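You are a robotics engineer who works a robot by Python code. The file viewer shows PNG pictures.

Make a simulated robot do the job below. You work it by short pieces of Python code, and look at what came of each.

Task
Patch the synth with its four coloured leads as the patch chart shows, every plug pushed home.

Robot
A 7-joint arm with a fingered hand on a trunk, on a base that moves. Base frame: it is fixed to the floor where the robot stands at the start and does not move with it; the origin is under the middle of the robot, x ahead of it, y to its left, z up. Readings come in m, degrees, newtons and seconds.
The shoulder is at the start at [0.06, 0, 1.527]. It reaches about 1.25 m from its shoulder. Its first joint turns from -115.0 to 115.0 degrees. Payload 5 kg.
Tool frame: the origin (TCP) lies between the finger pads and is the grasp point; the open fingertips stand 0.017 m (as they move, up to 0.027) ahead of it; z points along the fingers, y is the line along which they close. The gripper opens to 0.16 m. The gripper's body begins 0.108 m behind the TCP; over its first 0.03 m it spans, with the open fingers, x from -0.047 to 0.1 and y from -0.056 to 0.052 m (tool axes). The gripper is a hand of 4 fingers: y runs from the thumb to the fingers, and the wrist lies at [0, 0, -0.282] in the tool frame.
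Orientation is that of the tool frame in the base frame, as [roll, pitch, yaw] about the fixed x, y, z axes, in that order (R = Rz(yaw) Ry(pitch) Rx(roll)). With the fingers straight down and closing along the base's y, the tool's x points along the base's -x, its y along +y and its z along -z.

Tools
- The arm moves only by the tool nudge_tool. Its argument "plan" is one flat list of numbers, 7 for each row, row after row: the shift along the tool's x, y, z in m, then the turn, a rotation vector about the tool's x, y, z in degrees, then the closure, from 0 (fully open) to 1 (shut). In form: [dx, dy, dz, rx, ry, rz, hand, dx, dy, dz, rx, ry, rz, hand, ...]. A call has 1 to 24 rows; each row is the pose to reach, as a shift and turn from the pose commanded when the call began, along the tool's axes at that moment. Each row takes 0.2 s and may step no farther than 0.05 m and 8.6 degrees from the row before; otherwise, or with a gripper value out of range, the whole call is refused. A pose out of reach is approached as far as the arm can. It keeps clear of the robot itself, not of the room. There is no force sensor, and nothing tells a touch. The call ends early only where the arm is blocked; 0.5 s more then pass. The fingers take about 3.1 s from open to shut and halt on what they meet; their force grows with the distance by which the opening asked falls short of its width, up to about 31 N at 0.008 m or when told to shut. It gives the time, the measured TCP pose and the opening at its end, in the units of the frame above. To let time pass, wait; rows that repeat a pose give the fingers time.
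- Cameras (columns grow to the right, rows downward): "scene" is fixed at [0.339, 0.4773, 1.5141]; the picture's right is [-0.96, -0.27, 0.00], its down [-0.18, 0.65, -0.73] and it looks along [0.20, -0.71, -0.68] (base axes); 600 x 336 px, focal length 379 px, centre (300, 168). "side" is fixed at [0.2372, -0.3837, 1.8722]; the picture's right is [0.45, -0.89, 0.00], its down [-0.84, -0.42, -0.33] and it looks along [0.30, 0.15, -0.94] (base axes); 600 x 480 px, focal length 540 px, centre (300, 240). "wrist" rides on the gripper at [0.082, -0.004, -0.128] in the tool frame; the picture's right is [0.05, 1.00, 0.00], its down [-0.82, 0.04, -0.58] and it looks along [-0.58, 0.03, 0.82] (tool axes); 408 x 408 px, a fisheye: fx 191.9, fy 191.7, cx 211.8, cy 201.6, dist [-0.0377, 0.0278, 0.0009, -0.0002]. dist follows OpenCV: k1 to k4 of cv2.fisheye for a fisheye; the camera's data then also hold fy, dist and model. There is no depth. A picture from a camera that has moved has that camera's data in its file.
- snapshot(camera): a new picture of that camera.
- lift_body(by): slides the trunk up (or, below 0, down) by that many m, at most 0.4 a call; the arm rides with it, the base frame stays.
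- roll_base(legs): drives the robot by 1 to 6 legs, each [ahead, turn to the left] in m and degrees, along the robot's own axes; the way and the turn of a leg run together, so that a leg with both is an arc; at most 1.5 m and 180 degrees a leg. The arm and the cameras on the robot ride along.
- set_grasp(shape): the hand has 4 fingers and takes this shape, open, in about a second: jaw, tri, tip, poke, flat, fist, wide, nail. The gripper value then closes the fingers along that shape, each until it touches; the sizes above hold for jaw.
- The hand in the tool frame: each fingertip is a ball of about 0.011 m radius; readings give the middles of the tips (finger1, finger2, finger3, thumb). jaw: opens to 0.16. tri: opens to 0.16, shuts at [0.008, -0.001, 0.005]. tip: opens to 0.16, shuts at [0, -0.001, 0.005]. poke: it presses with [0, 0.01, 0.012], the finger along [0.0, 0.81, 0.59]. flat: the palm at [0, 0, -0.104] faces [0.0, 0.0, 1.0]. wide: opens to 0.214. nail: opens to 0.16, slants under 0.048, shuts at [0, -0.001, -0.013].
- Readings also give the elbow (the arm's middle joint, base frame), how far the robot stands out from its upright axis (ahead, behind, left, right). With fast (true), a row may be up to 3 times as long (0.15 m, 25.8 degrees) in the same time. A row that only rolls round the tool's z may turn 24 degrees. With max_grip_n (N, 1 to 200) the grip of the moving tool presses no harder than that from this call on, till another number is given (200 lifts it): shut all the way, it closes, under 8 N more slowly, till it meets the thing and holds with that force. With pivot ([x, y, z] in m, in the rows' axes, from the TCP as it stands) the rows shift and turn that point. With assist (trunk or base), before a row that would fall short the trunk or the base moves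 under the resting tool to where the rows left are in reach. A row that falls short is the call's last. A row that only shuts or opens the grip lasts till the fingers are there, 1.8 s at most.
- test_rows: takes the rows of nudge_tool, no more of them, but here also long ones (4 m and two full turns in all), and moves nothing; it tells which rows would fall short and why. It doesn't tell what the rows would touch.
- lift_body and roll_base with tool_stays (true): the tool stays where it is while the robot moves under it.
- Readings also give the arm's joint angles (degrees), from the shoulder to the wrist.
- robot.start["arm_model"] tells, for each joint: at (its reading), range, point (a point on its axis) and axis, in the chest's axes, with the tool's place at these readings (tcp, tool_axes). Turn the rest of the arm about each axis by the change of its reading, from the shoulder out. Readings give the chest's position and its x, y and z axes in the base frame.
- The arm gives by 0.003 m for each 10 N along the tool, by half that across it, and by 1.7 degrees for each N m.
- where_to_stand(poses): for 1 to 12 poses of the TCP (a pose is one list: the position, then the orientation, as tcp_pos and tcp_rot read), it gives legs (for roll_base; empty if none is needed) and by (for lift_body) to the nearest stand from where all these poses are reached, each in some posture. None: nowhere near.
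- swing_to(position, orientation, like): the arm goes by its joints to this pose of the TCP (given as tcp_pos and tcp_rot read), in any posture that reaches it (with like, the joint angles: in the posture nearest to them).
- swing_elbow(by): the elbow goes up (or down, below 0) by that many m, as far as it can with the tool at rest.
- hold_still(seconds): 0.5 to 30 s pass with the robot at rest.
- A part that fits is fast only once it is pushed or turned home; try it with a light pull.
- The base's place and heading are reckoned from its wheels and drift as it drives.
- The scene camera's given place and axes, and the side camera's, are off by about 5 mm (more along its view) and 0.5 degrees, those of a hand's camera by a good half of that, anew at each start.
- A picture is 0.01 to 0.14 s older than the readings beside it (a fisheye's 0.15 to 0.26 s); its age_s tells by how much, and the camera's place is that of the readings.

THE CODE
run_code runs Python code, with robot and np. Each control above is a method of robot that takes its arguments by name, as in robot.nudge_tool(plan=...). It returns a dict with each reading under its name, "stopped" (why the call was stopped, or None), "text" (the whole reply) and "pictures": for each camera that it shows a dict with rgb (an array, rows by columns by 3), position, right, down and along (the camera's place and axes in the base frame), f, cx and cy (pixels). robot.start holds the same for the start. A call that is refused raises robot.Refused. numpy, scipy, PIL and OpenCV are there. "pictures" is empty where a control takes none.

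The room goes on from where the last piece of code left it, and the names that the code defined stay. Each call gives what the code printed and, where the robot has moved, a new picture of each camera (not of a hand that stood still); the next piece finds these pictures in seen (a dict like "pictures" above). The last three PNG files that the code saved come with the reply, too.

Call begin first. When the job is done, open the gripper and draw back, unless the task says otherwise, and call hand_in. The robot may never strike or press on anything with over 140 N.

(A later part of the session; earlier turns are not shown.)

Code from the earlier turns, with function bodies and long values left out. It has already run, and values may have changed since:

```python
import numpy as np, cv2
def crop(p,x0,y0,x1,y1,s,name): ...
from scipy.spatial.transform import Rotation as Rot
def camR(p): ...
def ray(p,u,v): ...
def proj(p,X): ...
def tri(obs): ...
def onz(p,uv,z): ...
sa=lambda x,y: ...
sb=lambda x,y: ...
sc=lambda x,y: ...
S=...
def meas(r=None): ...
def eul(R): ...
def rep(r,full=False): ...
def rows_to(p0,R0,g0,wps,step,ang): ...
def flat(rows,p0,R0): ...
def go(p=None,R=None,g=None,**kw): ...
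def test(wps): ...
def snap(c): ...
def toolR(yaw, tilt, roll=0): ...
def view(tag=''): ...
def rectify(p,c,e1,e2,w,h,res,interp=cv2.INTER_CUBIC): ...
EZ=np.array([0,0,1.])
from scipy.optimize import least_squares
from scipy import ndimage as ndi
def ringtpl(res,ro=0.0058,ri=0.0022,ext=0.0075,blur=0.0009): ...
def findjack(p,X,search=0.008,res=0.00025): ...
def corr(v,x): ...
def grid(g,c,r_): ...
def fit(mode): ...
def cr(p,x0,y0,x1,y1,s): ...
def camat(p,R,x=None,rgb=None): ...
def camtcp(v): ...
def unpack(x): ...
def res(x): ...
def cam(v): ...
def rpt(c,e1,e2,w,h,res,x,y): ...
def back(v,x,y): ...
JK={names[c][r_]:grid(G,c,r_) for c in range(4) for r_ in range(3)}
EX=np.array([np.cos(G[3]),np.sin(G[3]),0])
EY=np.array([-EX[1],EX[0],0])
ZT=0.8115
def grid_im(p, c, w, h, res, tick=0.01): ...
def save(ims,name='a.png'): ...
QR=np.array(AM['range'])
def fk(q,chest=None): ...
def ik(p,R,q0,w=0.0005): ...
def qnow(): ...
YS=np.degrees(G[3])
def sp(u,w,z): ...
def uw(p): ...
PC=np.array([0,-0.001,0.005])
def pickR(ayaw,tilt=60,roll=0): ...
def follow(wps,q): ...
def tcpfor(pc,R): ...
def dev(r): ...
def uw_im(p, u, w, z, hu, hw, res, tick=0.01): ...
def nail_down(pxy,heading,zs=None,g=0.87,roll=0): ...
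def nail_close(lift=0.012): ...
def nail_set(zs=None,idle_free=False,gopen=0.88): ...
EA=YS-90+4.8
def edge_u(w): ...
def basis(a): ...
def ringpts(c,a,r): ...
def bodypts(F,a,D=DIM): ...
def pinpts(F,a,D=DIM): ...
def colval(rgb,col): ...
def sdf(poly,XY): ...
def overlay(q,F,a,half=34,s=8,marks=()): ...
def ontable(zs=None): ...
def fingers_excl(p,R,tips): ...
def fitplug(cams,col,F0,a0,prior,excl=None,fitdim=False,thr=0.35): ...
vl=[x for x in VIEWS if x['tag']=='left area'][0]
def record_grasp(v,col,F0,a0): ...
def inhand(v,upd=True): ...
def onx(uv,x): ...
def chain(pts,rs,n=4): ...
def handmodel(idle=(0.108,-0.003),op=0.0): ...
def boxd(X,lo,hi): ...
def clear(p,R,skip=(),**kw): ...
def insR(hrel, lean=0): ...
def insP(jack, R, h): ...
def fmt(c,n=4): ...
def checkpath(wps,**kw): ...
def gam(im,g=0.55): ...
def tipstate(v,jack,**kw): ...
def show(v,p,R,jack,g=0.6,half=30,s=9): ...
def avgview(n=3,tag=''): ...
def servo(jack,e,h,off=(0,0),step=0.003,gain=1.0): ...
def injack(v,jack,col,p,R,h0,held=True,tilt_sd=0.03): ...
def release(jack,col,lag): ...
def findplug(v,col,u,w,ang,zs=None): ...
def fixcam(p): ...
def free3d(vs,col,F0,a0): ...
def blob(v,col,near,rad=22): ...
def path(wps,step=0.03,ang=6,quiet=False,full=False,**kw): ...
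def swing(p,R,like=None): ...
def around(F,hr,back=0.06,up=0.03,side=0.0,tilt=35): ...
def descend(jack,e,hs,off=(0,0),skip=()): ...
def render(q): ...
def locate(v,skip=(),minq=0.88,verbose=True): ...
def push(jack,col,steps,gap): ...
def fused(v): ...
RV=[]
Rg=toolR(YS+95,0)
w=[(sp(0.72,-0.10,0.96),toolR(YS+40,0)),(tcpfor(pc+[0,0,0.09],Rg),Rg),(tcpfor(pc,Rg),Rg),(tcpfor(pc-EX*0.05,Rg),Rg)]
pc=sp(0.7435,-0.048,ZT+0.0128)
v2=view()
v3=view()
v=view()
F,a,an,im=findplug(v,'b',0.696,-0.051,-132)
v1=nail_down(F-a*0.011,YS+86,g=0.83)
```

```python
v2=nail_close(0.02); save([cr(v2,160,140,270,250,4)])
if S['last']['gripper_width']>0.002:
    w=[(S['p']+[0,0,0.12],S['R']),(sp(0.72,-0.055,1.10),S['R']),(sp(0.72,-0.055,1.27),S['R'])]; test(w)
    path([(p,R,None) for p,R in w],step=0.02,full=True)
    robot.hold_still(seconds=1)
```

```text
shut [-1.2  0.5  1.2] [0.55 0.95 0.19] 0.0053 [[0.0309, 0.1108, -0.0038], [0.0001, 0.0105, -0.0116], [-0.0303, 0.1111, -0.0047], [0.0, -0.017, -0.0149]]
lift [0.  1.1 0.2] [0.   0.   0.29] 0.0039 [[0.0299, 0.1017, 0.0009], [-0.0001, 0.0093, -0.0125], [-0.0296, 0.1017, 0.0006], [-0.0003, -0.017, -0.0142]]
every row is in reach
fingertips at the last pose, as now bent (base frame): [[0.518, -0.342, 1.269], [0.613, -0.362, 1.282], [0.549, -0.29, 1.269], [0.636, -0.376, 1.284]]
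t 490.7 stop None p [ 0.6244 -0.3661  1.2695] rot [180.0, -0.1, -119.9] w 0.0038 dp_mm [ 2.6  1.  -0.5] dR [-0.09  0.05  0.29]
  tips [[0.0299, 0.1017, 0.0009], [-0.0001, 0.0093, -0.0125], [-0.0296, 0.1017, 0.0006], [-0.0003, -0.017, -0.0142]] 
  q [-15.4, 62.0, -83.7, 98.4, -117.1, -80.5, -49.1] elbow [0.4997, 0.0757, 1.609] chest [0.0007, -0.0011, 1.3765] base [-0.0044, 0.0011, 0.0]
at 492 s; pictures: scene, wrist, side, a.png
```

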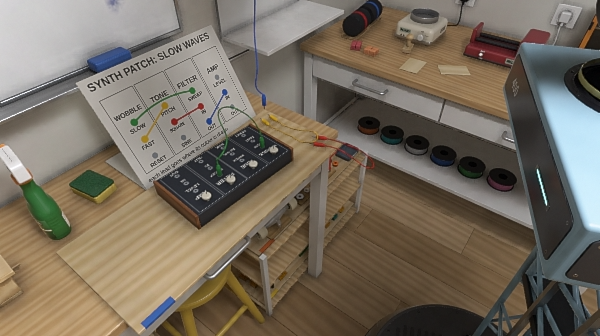

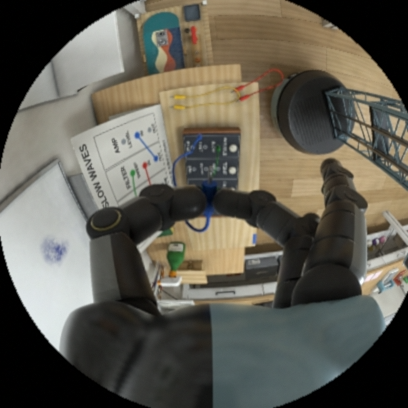

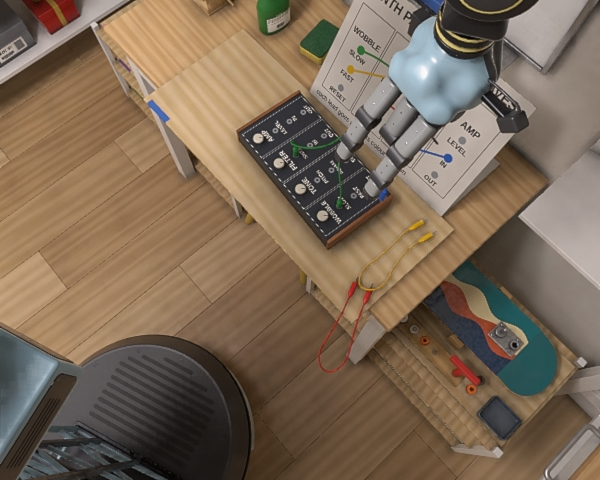

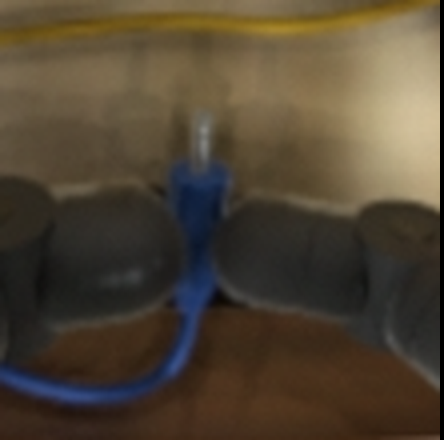

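```python
s_=snap('side'); c_=snap('scene')
X,e=tri([(fixcam(s_),(385,196)),(fixcam(c_),(263,99))]); print('dangling',uw(X),e,'tcp',uw(S['p']))
save([uw_im(cam(vl),0.70,0.56,ZT-0.004,0.42,0.44,0.0006,0.04)])
Rn=toolR(EA+180,0)
w=[(sp(0.61,-0.05,1.27),Rn),(sp(0.60,0.33,1.27),Rn),(sp(0.68,0.47,1.25),Rn)]
test(w); path([(p,R,None) for p,R in w],step=0.02,full=True); robot.hold_still(seconds=1.5)
```

```text
dangling [ 0.7538 -0.013   0.953 ] [0.4089153040910782, 0.281543511455528] tcp [ 0.72  -0.055  1.27 ]
every row is in reach
fingertips at the last pose, as now bent (base frame): [[0.712, 0.131, 1.249], [0.808, 0.125, 1.262], [0.734, 0.187, 1.249], [0.833, 0.115, 1.264]]
t 499.9 stop None p [0.8158 0.121  1.2497] rot [-180.0, 0.0, -111.6] w 0.0038 dp_mm [-1.8 -0.6 -0.3] dR [-0.   -0.   -0.21]
  tips [[0.0299, 0.1017, 0.0009], [-0.0001, 0.0093, -0.0125], [-0.0296, 0.1017, 0.0006], [-0.0003, -0.017, -0.0142]] 
  q [-49.0, 70.1, -83.5, 82.3, -110.6, -86.4, -9.9] elbow [0.3982, 0.326, 1.5425] chest [-0.0001, 0.0, 1.3777] base [-0.0044, 0.0011, 0.0]
at 501 s; pictures: scene, wrist, side, a.png
```

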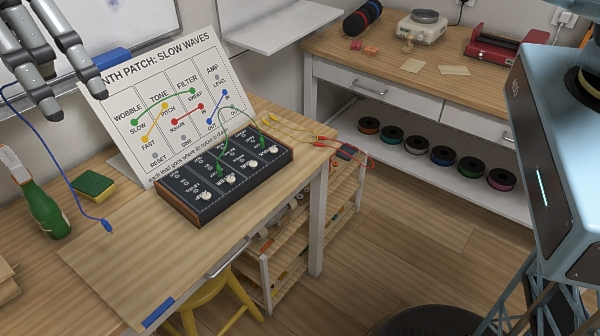

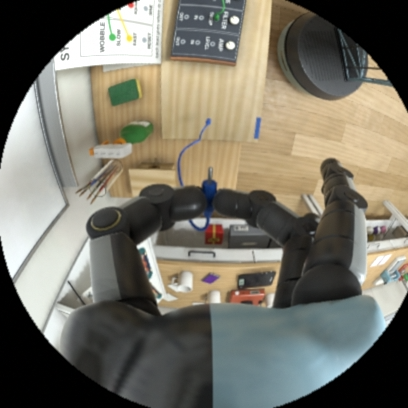

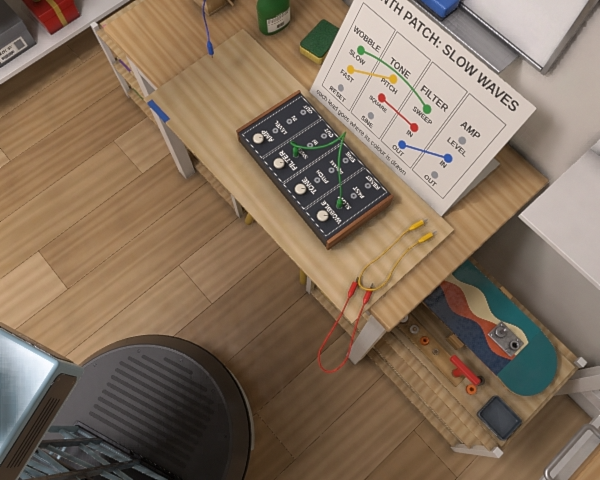

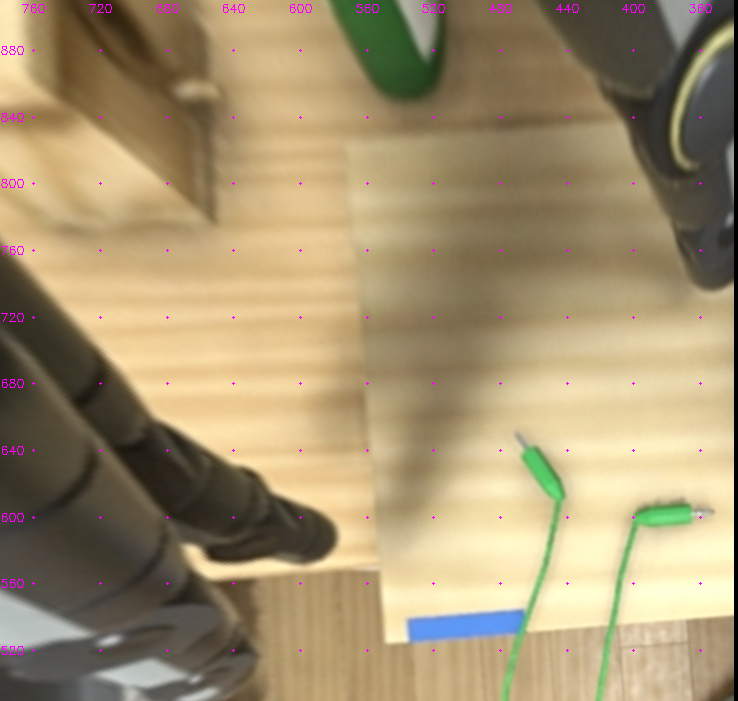

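```python
r=robot.swing_elbow(by=0.12); rep(r,True)
s_=snap('side'); c_=snap('scene')
def cblob(p,col,near,rad=25,thr=35):
    val=colval(p['rgb'],col); m=cv2.morphologyEx((val>thr).astype(np.uint8),cv2.MORPH_OPEN,np.ones((4,4),np.uint8))
    yy,xx=np.nonzero(m); k=np.hypot(xx-near[0],yy-near[1])<rad; return (xx[k].mean(),yy[k].mean())
try:
    X,e=tri([(fixcam(s_),cblob(s_,'b',(210,48))),(fixcam(c_),cblob(c_,'b',(106,225)))]); print(uw(X),e)
except Exception as ex: print(ex)
```

```text
t 505.8 stop None p [0.8168 0.122  1.247 ] rot [-179.9, 0.1, -111.5] w 0.0038 dp_mm [-0.8  0.4 -3. ] dR [ 0.06 -0.13 -0.11]
  tips [[0.0299, 0.1017, 0.0009], [-0.0001, 0.0093, -0.0125], [-0.0296, 0.1017, 0.0006], [-0.0003, -0.017, -0.0142]] 
  q [-42.0, 52.6, -57.3, 82.3, -134.5, -69.6, 0.9] elbow [0.3897, 0.248, 1.66] chest [-0.0001, -0.0003, 1.3748] base [-0.0044, 0.0011, 0.0]
code84:6: RuntimeWarning: Mean of empty slice.
  yy,xx=np.nonzero(m); k=np.hypot(xx-near[0],yy-near[1])<rad; return (xx[k].mean(),yy[k].mean())
numpy/_core/_methods.py:144: RuntimeWarning: invalid value encountered in scalar divide
  ret = ret.dtype.type(ret / rcount)
[nan nan nan] [nan, nan]
at 506 s; pictures: scene, wrist, side
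```

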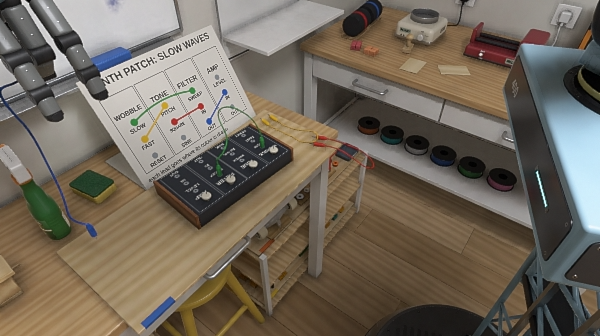

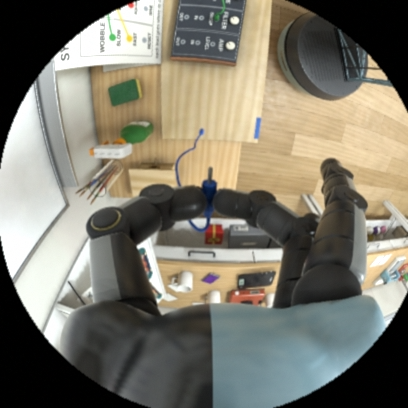

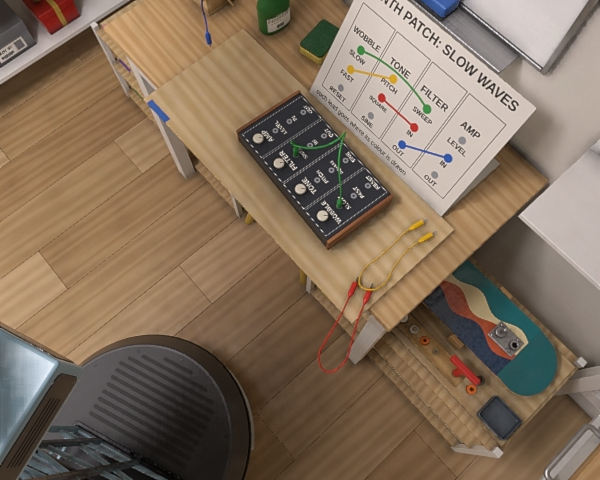

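```python
def stagept(w_,e=0.008,z=0.005,rot=0):
    R=toolR(EA+180+rot,0); return sp(edge_u(w_)+e,w_,ZT+z)+R[:,1]*0.0015,R
w=[(sp(0.66,0.52,1.20),Rn),(sp(0.66,0.52,1.11),Rn),(sp(0.61,0.48,0.98),Rn),stagept(0.44,0.0,0.04),stagept(0.42,-0.01,0.008),stagept(0.37)]
test(w); path([(p,R,None) for p,R in w],step=0.015,full=True)
v=view(); save([cr(v,60,100,330,310,3.5)])
```

```text
every row is in reach
fingertips at the last pose, as now bent (base frame): [[0.547, 0.101, 0.815], [0.643, 0.095, 0.828], [0.569, 0.156, 0.815], [0.668, 0.085, 0.83]]
t 514.3 stop None p [0.6509 0.0889 0.8153] rot [-179.8, 0.2, -111.6] w 0.0037 dp_mm [-1.7 -2.3 -1.2] dR [ 0.11 -0.26 -0.21]
  tips [[0.0302, 0.0995, 0.0018], [-0.0001, 0.0093, -0.0125], [-0.0302, 0.0999, 0.0021], [-0.0003, -0.017, -0.0142]] 
  q [-33.6, 72.0, -30.2, 104.1, -101.1, -29.2, -32.2] elbow [0.478, 0.2519, 1.4953] chest [0.0005, -0.0009, 1.3778] base [-0.0044, 0.0011, 0.0]
at 515 s; pictures: scene, wrist, side, a.png
```

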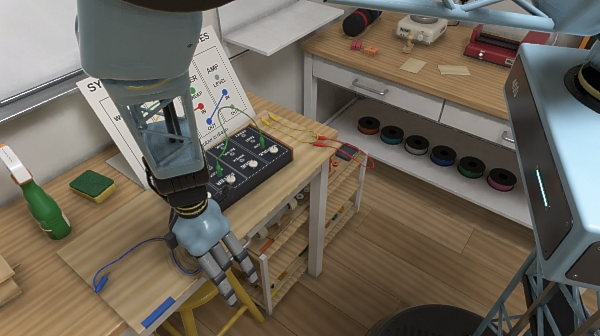

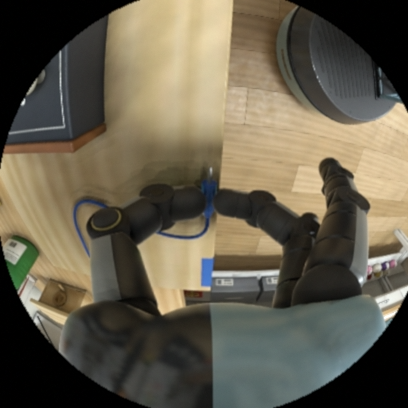

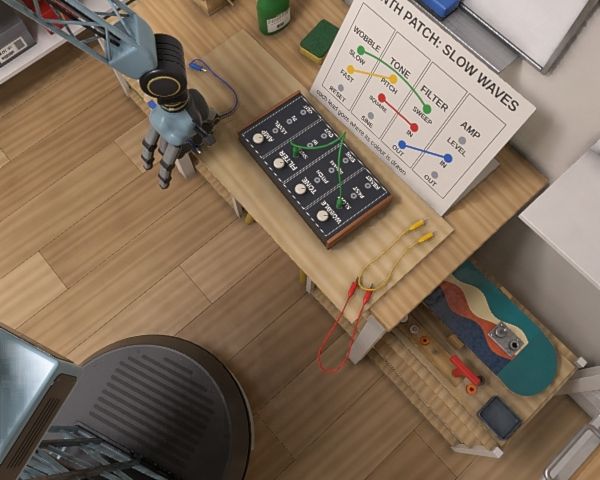

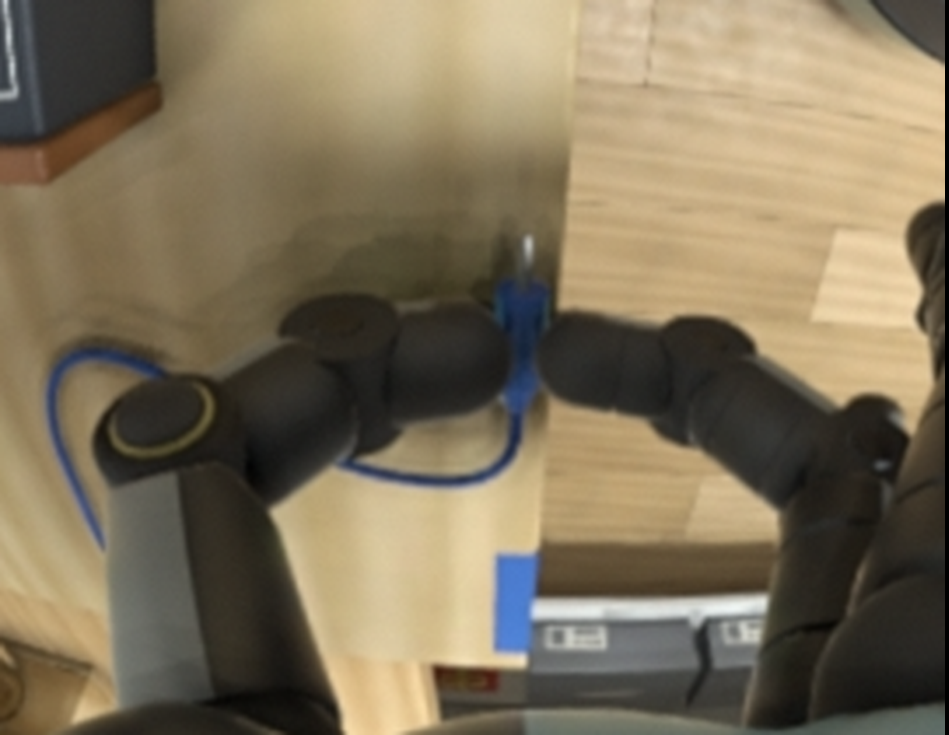

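```python
path([(*stagept(0.37,0.010,0.005,35),None),(*stagept(0.37,0.010,0.005,0),None),(*stagept(0.37,0.010,0.0005,0),None)],step=0.008,ang=5)
a=view(); go(g=0.95,quiet=True); robot.hold_still(seconds=0.6); b=view(); go(g=0.91,quiet=True); robot.hold_still(seconds=0.6); c=view()
save([cr(x,150,150,260,260,4.5) for x in(a,b,c)])
```

```text
t 520.9 stop None p [0.6575 0.089  0.8126] rot [-180.0, -0.1, -111.4] w 0.0035 dp_mm [ 3.1 -1.3  0.6] dR [-0.09  0.04 -0.01]
at 525 s; pictures: scene, wrist, side, a.png
```

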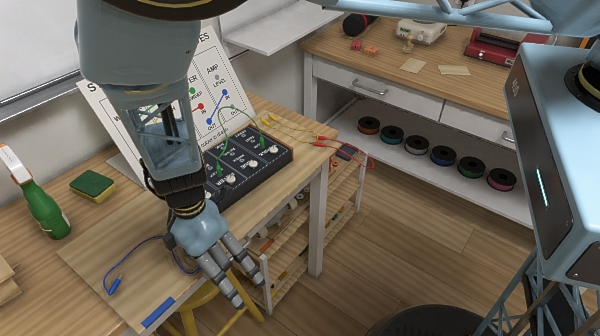

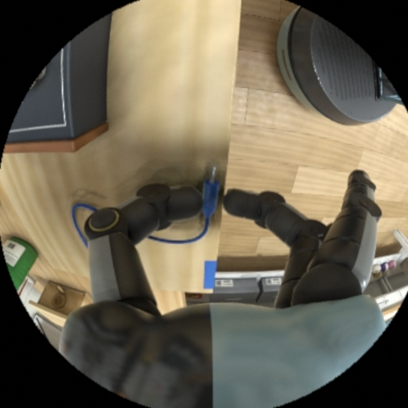

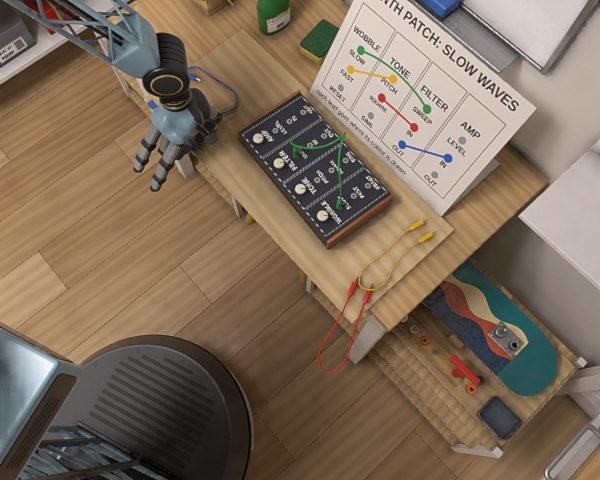

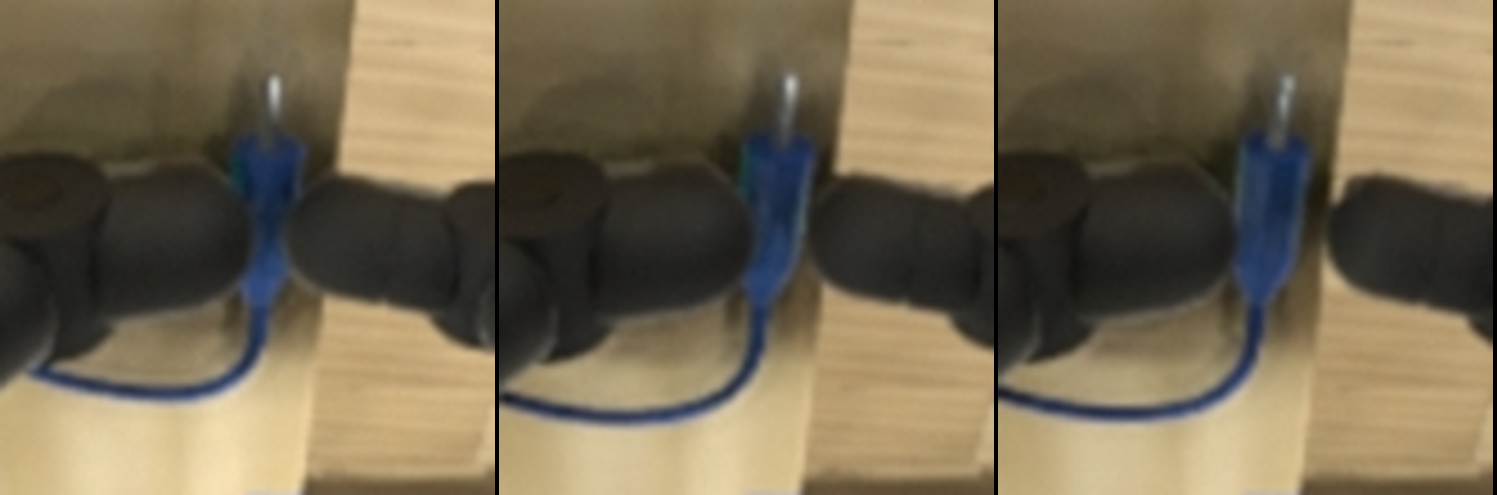

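```python
go(g=0.86,quiet=True); robot.hold_still(seconds=0.6)
go(S['p']+[0,0,0.012],step=0.006,quiet=True); go(S['p']+[0,0,0.06],step=0.02,quiet=True); v=view()
F,a,an,im=findplug(v,'b',0.551,0.357,-88)
go(S['p']+[0,0,0.03],quiet=True); r=robot.set_grasp(shape='tip'); S['g']=0
def edge_plan(F,a,d=0.017,e=0.0035,tilt=58,roll=-20):
    an=np.degrees(np.arctan2(a[1],a[0])); R=pickR(an-1,tilt,roll); g=F-a*d; U=uw(g); rt=np.cross(a,EZ); e0=(U[0]-edge_u(U[1]))*0.9965
    pc=g+rt*max(e0-e,0)/abs(rt@EX); pc[2]=ZT+0.0060; print('edge distance %.1f mm, plug to edge angle %.1f'%(e0*1000,an-EA)); return pc,R
pc,Rp=edge_plan(F,a)
w=[(tcpfor(pc+[0,0,0.09],Rp),Rp),(tcpfor(pc+[0,0,0.025],Rp),Rp)]
test(w+[(tcpfor(pc,Rp),Rp),(pc+[0,0,0.12],Rp),(JK['AIN']+[0,0,0.1],toolR(YS,32))]); save([im])
```

```text
face [0.5512 0.3607 0.8165] dir -89.7 bias 0.93
edge distance 12.9 mm, plug to edge angle -4.5
every row is in reach
fingertips at the last pose, as now bent (base frame): [[0.811, 0.044, 0.952], [0.828, -0.007, 0.949], [0.856, 0.02, 0.984], [0.749, -0.164, 0.95]]
at 535 s; pictures: scene, wrist, side, a.png
```

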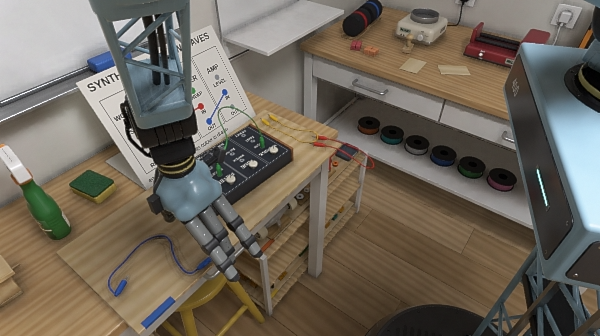

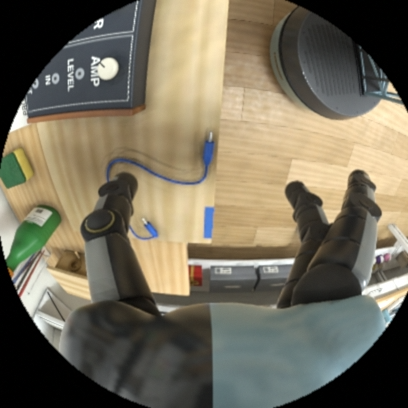

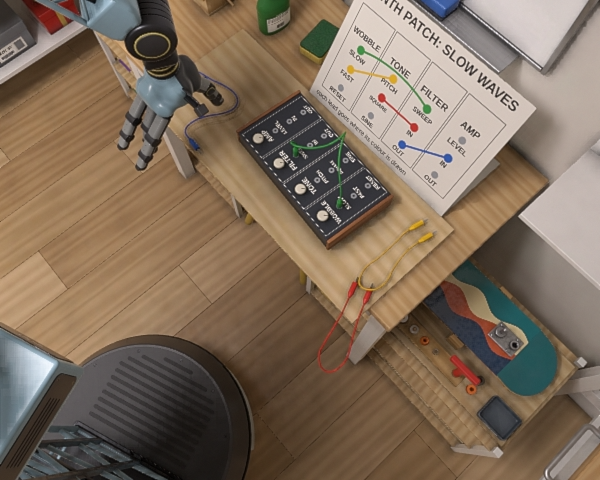

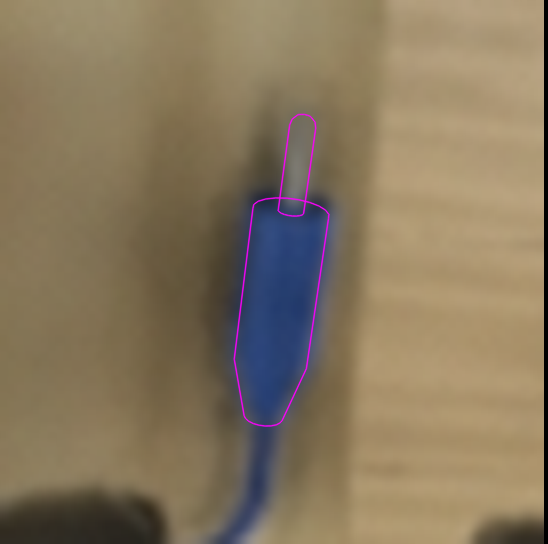

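```python
path([(p,R,0.81) for p,R in w],ang=7,full=True); robot.hold_still(seconds=0.8)
v=avgview(2); F,a,an,im=findplug(v,'b',*uw(F)[:2],an)
def measure_edge(v,w0,w1):
    q=cam(v); out=[]
    for w_ in np.linspace(w0,w1,7):
        im=rectify(q,sp(edge_u(w_),w_,ZT),EY,EX,0.004,0.014,0.0002).astype(float).mean(1)
        ch=(im[:,1]-im[:,2]*0.3)/im[:,0]; g=np.abs(ndi.gaussian_filter1d(np.log(im+1),3,axis=0,order=1)).sum(1)
        out.append(g.argmax()*0.2-7)
    return np.array(out)
print('edge offsets mm',measure_edge(v,0.30,0.44))
save([im,uw_im(cam(v),0.55,0.375,ZT,0.08,0.12,0.00015)])
```

```text
t 541.4 stop None p [0.6513 0.1042 0.8439] rot [-145.1, -52.7, -145.9] w 0.0333 dp_mm [-1.8 -0.2 -0.7] dR [-0.13 -0.25  0.05]
  tips [[0.0301, 0.1248, -0.0139], [-0.0005, 0.0235, 0.0061], [-0.0304, 0.1243, -0.0143], [-0.0001, -0.0313, 0.0039]] 
  q [-57.5, 99.5, -52.7, 70.4, -159.1, -71.9, 57.7] elbow [0.3492, 0.3929, 1.269] chest [0.0007, 0.0008, 1.3752] base [-0.0044, 0.0011, 0.0]
face [0.5509 0.3595 0.8165] dir -90.4 bias 0.57
edge offsets mm [-1.2 -3.2 -0.6 -0.8 -0.8 -1.  -0.4]
at 543 s; pictures: scene, wrist, side, a.png
```

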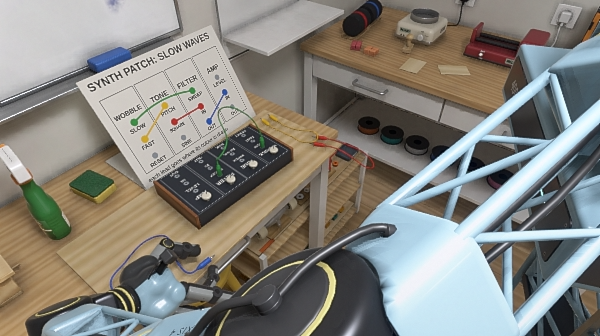

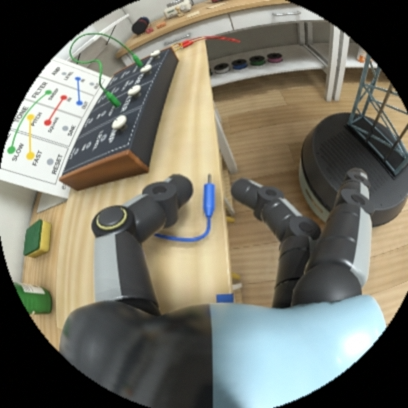

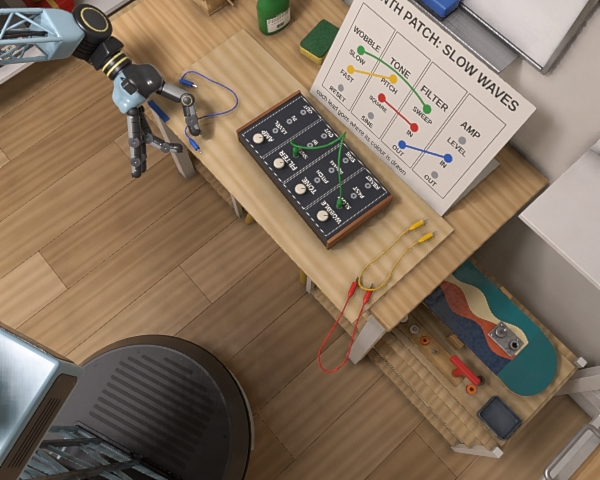

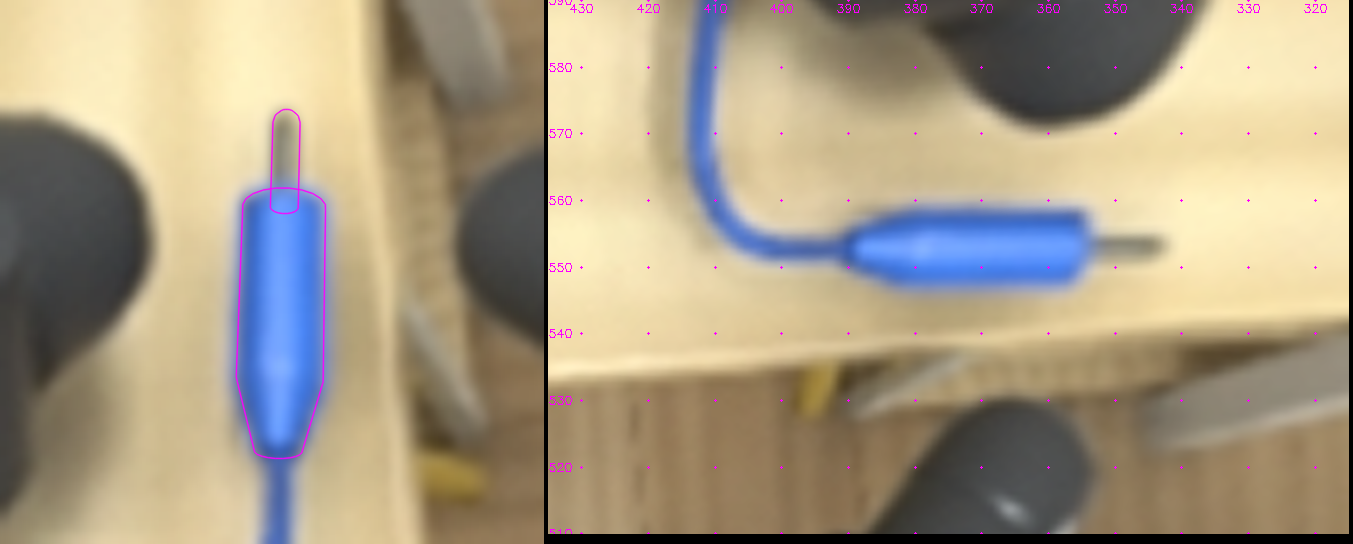

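```python
def canon(p,R):
    az=np.degrees(np.arctan2(p[1],p[0]-0.06)); hd=np.degrees(np.arctan2(-R[1,0],-R[0,0])); best=None
    q0=np.array([-az,55,0,115,0,10,0.]); q0[6]=(-hd+az-90+180)%360-180
    def f(q):
        a,b,_=fk(q); return np.r_[(a-p)*10,Rot.from_matrix(b@R.T).as_rotvec(),q[2]*1e-4,q[4]*1e-4]
    return least_squares(f,np.clip(q0,QR[:,0]+1,QR[:,1]-1),bounds=(QR[:,0],QR[:,1])).x
def reset_posture(p=np.array([0.62,0.12,1.04]),hd=20,g=None):
    R=toolR(hd,0); w=[(S['p']+[0,0,0.08],S['R']),(p,R)]; test(w); path([(a,b,g) for a,b in w],ang=7,full=True)
    q=canon(p,R); print(np.round(q,1)); swing(p,R,like=q)
reset_posture(hd=40)
pc,Rp=edge_plan(F,a)
w=[(tcpfor(pc+[0,0,0.09],Rp),Rp),(tcpfor(pc+[0,0,0.025],Rp),Rp)]
test(w); path([(p,R,None) for p,R in w],ang=7,full=True)
v=avgview(2); F,a,an,im=findplug(v,'b',*uw(F)[:2],an); print('edge offsets mm',measure_edge(v,0.30,0.44))
```

```text
every row is in reach
fingertips at the last pose, as now bent (base frame): [[0.518, 0.195, 1.053], [0.604, 0.139, 1.033], [0.563, 0.234, 1.054], [0.638, 0.099, 1.036]]
t 545.8 stop None p [0.6191 0.1209 1.0392] rot [-180.0, -0.1, -140.0] w 0.0304 dp_mm [-0.9  0.9 -0.8] dR [-0.06  0.08  0.  ]
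  tips [[0.0294, 0.122, -0.013], [-0.0003, 0.0252, 0.0074], [-0.0304, 0.1243, -0.0143], [0.0007, -0.0273, 0.0043]] 
  q [-55.3, 58.7, -55.7, 117.2, -109.0, -48.1, 5.3] elbow [0.3386, 0.339, 1.6177] chest [0.001, -0.0002, 1.3787] base [-0.0044, 0.0011, 0.0]
[ -12.1   40.3    0.   117.3    0.    22.4 -117.9]
t 550.8 stop None p [0.6213 0.1186 1.0396] rot [-179.9, 0.1, -140.0] w 0.0304 dp_mm [ 1.3 -1.4 -0.4] dR [-0.01 -0.14 -0.  ]
  tips [[0.0294, 0.122, -0.013], [-0.0003, 0.0252, 0.0074], [-0.0304, 0.1243, -0.0143], [0.0007, -0.0273, 0.0043]] 
  q [-11.2, 40.2, 1.1, 117.1, -2.0, 22.5, -116.3] elbow [0.4071, 0.0707, 1.73] chest [-0.0002, -0.0001, 1.3764] base [-0.0044, 0.0011, 0.0]
edge distance 12.7 mm, plug to edge angle -5.2
every row is in reach
fingertips at the last pose, as now bent (base frame): [[0.538, 0.158, 0.833], [0.63, 0.108, 0.833], [0.568, 0.179, 0.785], [0.675, 0.088, 0.852]]
t 553.6 stop None p [0.6521 0.1047 0.8438] rot [-145.1, -53.0, -146.8] w 0.0304 dp_mm [-0.6  1.3 -0.8] dR [-0.3  -0.   -0.22]
  tips [[0.0294, 0.122, -0.013], [-0.0003, 0.0252, 0.0074], [-0.0304, 0.1243, -0.0143], [0.0007, -0.0273, 0.0043]] 
  q [-40.0, 86.8, -20.7, 69.8, -18.2, 72.4, -98.1] elbow [0.453, 0.3103, 1.3619] chest [0.0002, -0.0001, 1.3739] base [-0.0044, 0.0011, 0.0]
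face [0.5517 0.3605 0.8165] dir -89.7 bias 0.64
edge offsets mm [-0.4 -0.4  0.2  2.2 -1.   0.2  0.6]
at 554 s; pictures: scene, wrist, side
```

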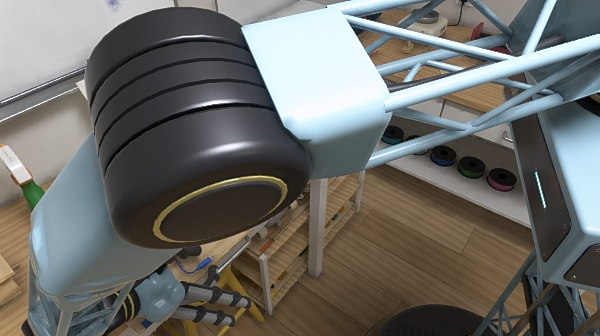

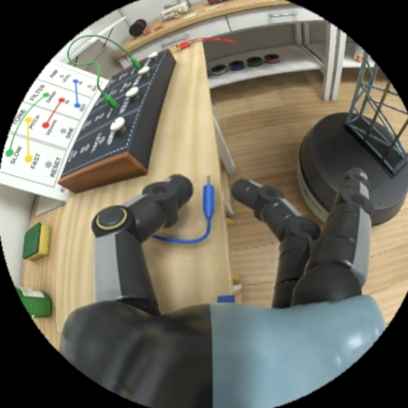

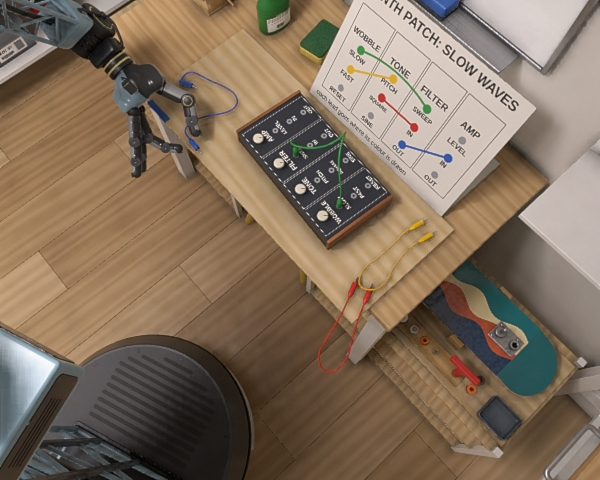

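```python
pc,Rp=edge_plan(F,a,d=0.018)
for dz in[0.010,0.004,0.0]:
    r=go(tcpfor(pc+[0,0,dz],Rp),Rp,step=0.006,quiet=True); print(dz,*dev(r),r['gripper_width'])
ims=[cr(view(),170,150,260,240,4)]
for g in(0.86,0.90):
    go(g=g,max_grip_n=5,quiet=True); r=robot.hold_still(seconds=0.5); print(*dev(r),r['gripper_width']); ims.append(cr(view(),170,150,260,240,4))
save(ims)
```

```text
edge distance 13.5 mm, plug to edge angle -4.5
0.01 [-0.3 -1.2 -1.5] [-0.2   0.06  0.14] 0.0304
0.004 [-0.1 -0.5  0.7] [-0.2   0.06  0.04] 0.0304
0.0 [-0.3 -0.1 -0.7] [-0.2   0.06  0.14] 0.0304
[-0.3 -0.  -0.5] [-0.2   0.06  0.14] 0.0223
[-0.2 -0.  -0.4] [-0.2   0.06  0.14] 0.0153
at 561 s; pictures: scene, wrist, side, a.png
```

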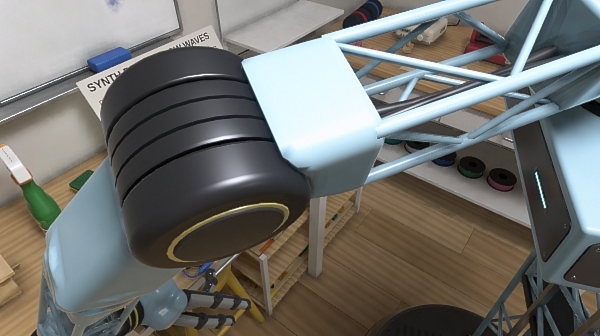

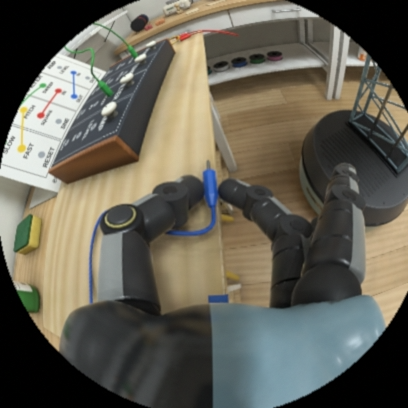

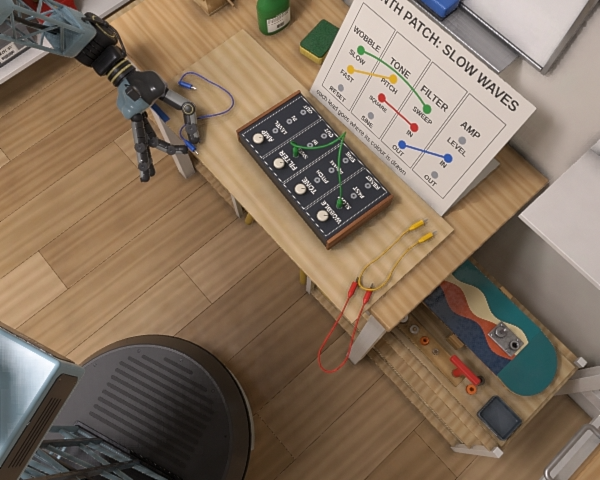

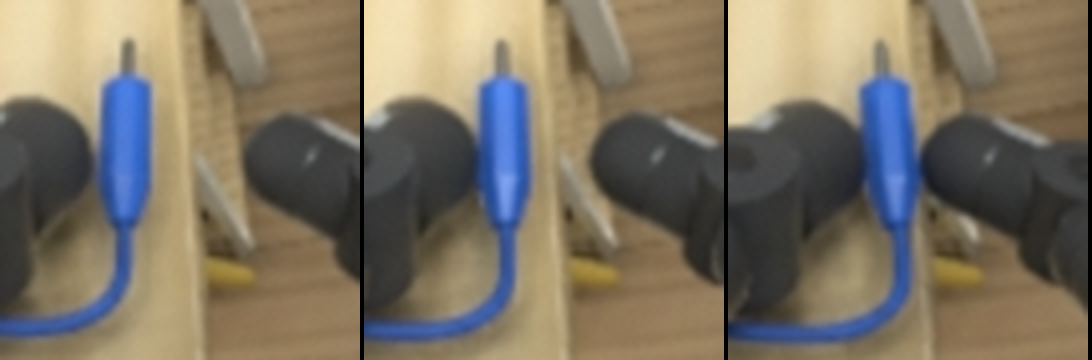

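```python
r=go(g=1.0,max_grip_n=5,quiet=True); r=robot.hold_still(seconds=0.8); print(*dev(r),r['gripper_width'],r['fingertips']); v1=avgview(2)
p,R=fused(v1); a0=R@np.array([0.53,-0.05,0.848]); a0[2]=0; a0/=np.linalg.norm(a0); F0=p+R@PC+a0*0.018; F0[2]=ZT+0.005
i0=record_grasp(v1,'b',F0,a0)
r=go(S['p']+[0,0,0.01],step=0.004); v2=view(); i1=inhand(v2)
if r['gripper_width']>0.004:
    r=go(S['p']+EX*0.03+[0,0,0.05],step=0.012,full=True); v3=view(); i2=inhand(v3)
    save([i0,i1,i2])
for j in('AIN','FOUT'):
  for hr in range(-90,76,15):
    R=insR(hr); print(j,hr,fmt(clear(insP(j,R,-0.014),R,idle=(0.095,0.004)),6))
```

```text
[-0.3 -0.1 -0.5] [-0.2   0.06  0.14] 0.0085 [[0.0298, 0.1049, 0.0003], [-0.0003, 0.0134, 0.0061], [-0.0299, 0.1046, 0.0004], [-0.0003, -0.0165, 0.0049]]
in tool F [ 0.0085 -0.0009  0.0196] a [ 0.5078 -0.0612  0.8593] d 0.016883025919410863 off [ 0.     -0.0011 -0.0001] bias 0.42707923561914757
t 567.6 stop None p [0.6539 0.1056 0.83  ] rot [-145.3, -52.9, -145.5] w 0.0085 dp_mm [0.5 0.5 0.4] dR [-0.14 -0.02  0.24]
inhand dF mm [-0.14  0.01 -0.25] a [ 0.5078 -0.0644  0.8591] bias 0.47
t 570.2 stop None p [0.6804 0.0929 0.8788] rot [-145.4, -52.8, -145.6] w 0.0085 dp_mm [ 0.1  1.  -0.8] dR [-0.04 -0.07  0.06]
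  tips [[0.0298, 0.1049, 0.0003], [-0.0003, 0.0134, 0.0061], [-0.0302, 0.1007, 0.0027], [-0.0003, -0.0165, 0.0049]] 
  q [-38.4, 84.0, -21.2, 69.9, -20.3, 73.1, -100.5] elbow [0.4634, 0.2973, 1.3858] chest [0.0002, -0.0, 1.3739] base [-0.0044, 0.0011, 0.0]
inhand dF mm [ 0.07 -0.02  0.13] a [ 0.5078 -0.0606  0.8594] bias 0.32
AIN -90 thumb-synth 3 f1-chart 5 f2-synth 5 f1-synth 18 f3-chart 25 thumb-knob3 31
AIN -75 thumb-synth 3 f2-synth 5 f1-synth 9 f1-chart 15 f3-chart 23 thumb-knob3 26
AIN -60 thumb-synth 3 f2-synth 5 f1-synth 8 thumb-knob3 25 f3-chart 28 f3-synth 36
AIN -45 thumb-synth 3 f2-synth 5 f1-synth 22 thumb-knob3 29 f3-synth 31 thumb-SWEEP 39
AIN -30 thumb-synth 3 f2-synth 5 thumb-SWEEP 28 f3-synth 30 f1-synth 32 thumb-knob3 36
AIN -15 thumb-synth 3 f2-synth 5 thumb-SWEEP 18 f1-synth 33 f3-synth 37 f1-board 42
AIN 0 thumb-synth 3 f2-synth 5 thumb-SWEEP 14 f1-synth 28 f1-board 42 f3-synth 44
AIN 15 thumb-synth 3 f2-synth 5 thumb-SWEEP 18 f1-synth 18 f1-board 42 f1-knob3 46
AIN 30 thumb-synth 3 f2-synth 5 f1-synth 6 thumb-SWEEP 28 f1-knob3 28 f2-knob3 41
AIN 45 f1-synth -4 thumb-synth 3 f2-synth 5 f1-knob3 11 f2-knob3 34 f3-synth 37
AIN 60 f1-knob3 -4 f1-synth -4 thumb-synth 3 f2-synth 5 f3-synth 30 f2-knob3 30
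AIN 75 f1-knob3 -8 f1-synth -4 thumb-synth 3 f2-synth 5 f3-synth 27 f2-knob3 29
FOUT -90 f1-chart -11 f3-chart -3 thumb-synth 3 f2-synth 5 thumb-SWEEP 21 f1-board 42
FOUT -75 f1-chart -11 f3-chart -5 thumb-synth 3 f2-synth 5 thumb-SWEEP 12 f1-synth 38
FOUT -60 f3-chart 0 thumb-synth 3 f1-chart 3 f2-synth 5 thumb-SWEEP 10 f1-synth 25
FOUT -45 thumb-synth 3 f2-synth 5 f1-synth 9 f3-chart 12 thumb-SWEEP 15 f1-chart 26
FOUT -30 f1-synth -4 thumb-synth 3 f2-synth 5 thumb-SWEEP 25 f3-chart 29 f1-board 42
FOUT -15 f1-synth -4 thumb-synth 3 f2-synth 5 f3-synth 32 thumb-SWEEP 38 f1-board 42
FOUT 0 f1-synth -4 thumb-synth 3 f2-synth 5 f3-synth 27 f1-board 42 thumb-board 48
FOUT 15 f1-synth -4 thumb-synth 3 f2-synth 5 f3-synth 27 f1-knob3 36 f1-SWEEP 38
FOUT 30 f1-synth -4 thumb-synth 3 f2-synth 5 f1-knob3 12 f1-SWEEP 23 f3-synth 27
FOUT 45 f1-synth -4 f1-knob3 -2 thumb-synth 3 f2-synth 5 f1-SWEEP 7 f2-SWEEP 22
FOUT 60 f1-synth -4 f1-SWEEP -2 thumb-synth 3 f2-synth 5 f1-knob2 8 f2-SWEEP 17
FOUT 75 f1-synth -4 f1-knob2 -2 thumb-synth 3 f1-SWEEP 4 f2-synth 5 f2-SWEEP 18
at 571 s; pictures: scene, wrist, side, a.png
```

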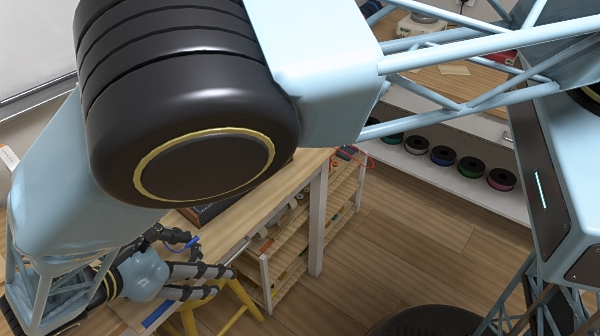

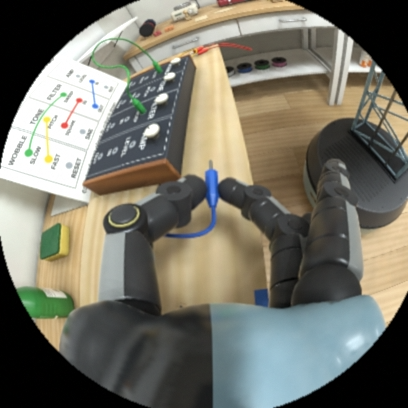

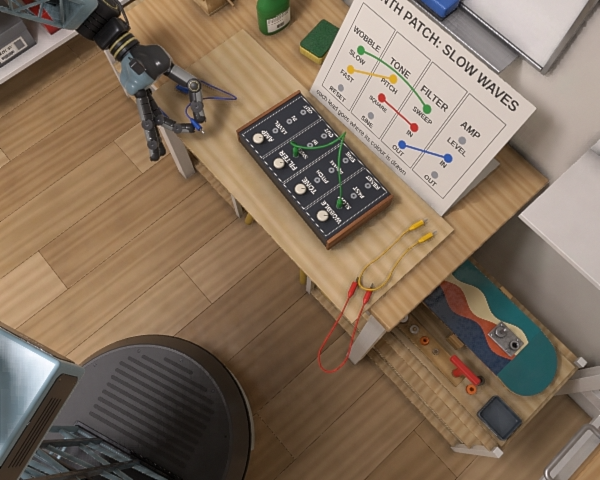

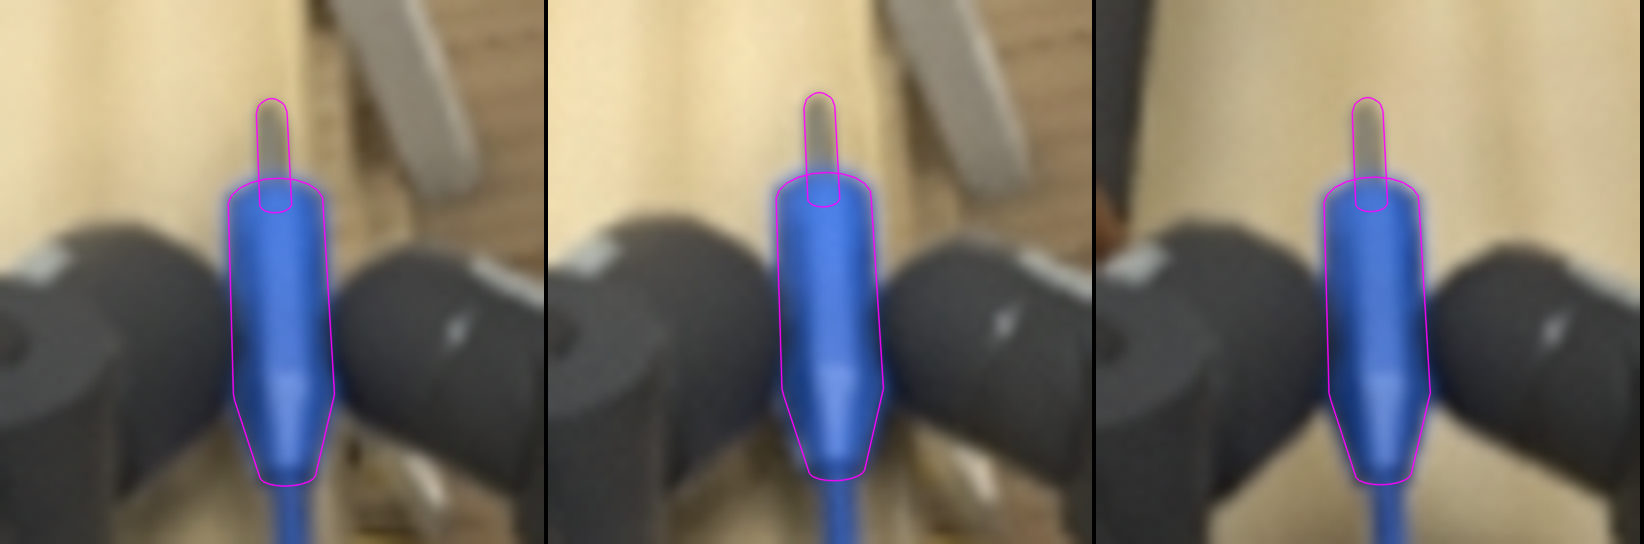

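```python
sideA=snap('side')
sc_old=c_
save([cr(sideA,230,90,400,250,4.5),cr(sc_old,170,85,310,205,5)]); save([cr(v3,40,10,200,140,6)],'b.png')
```

```text
at 573 s; pictures: a.png, b.png
```

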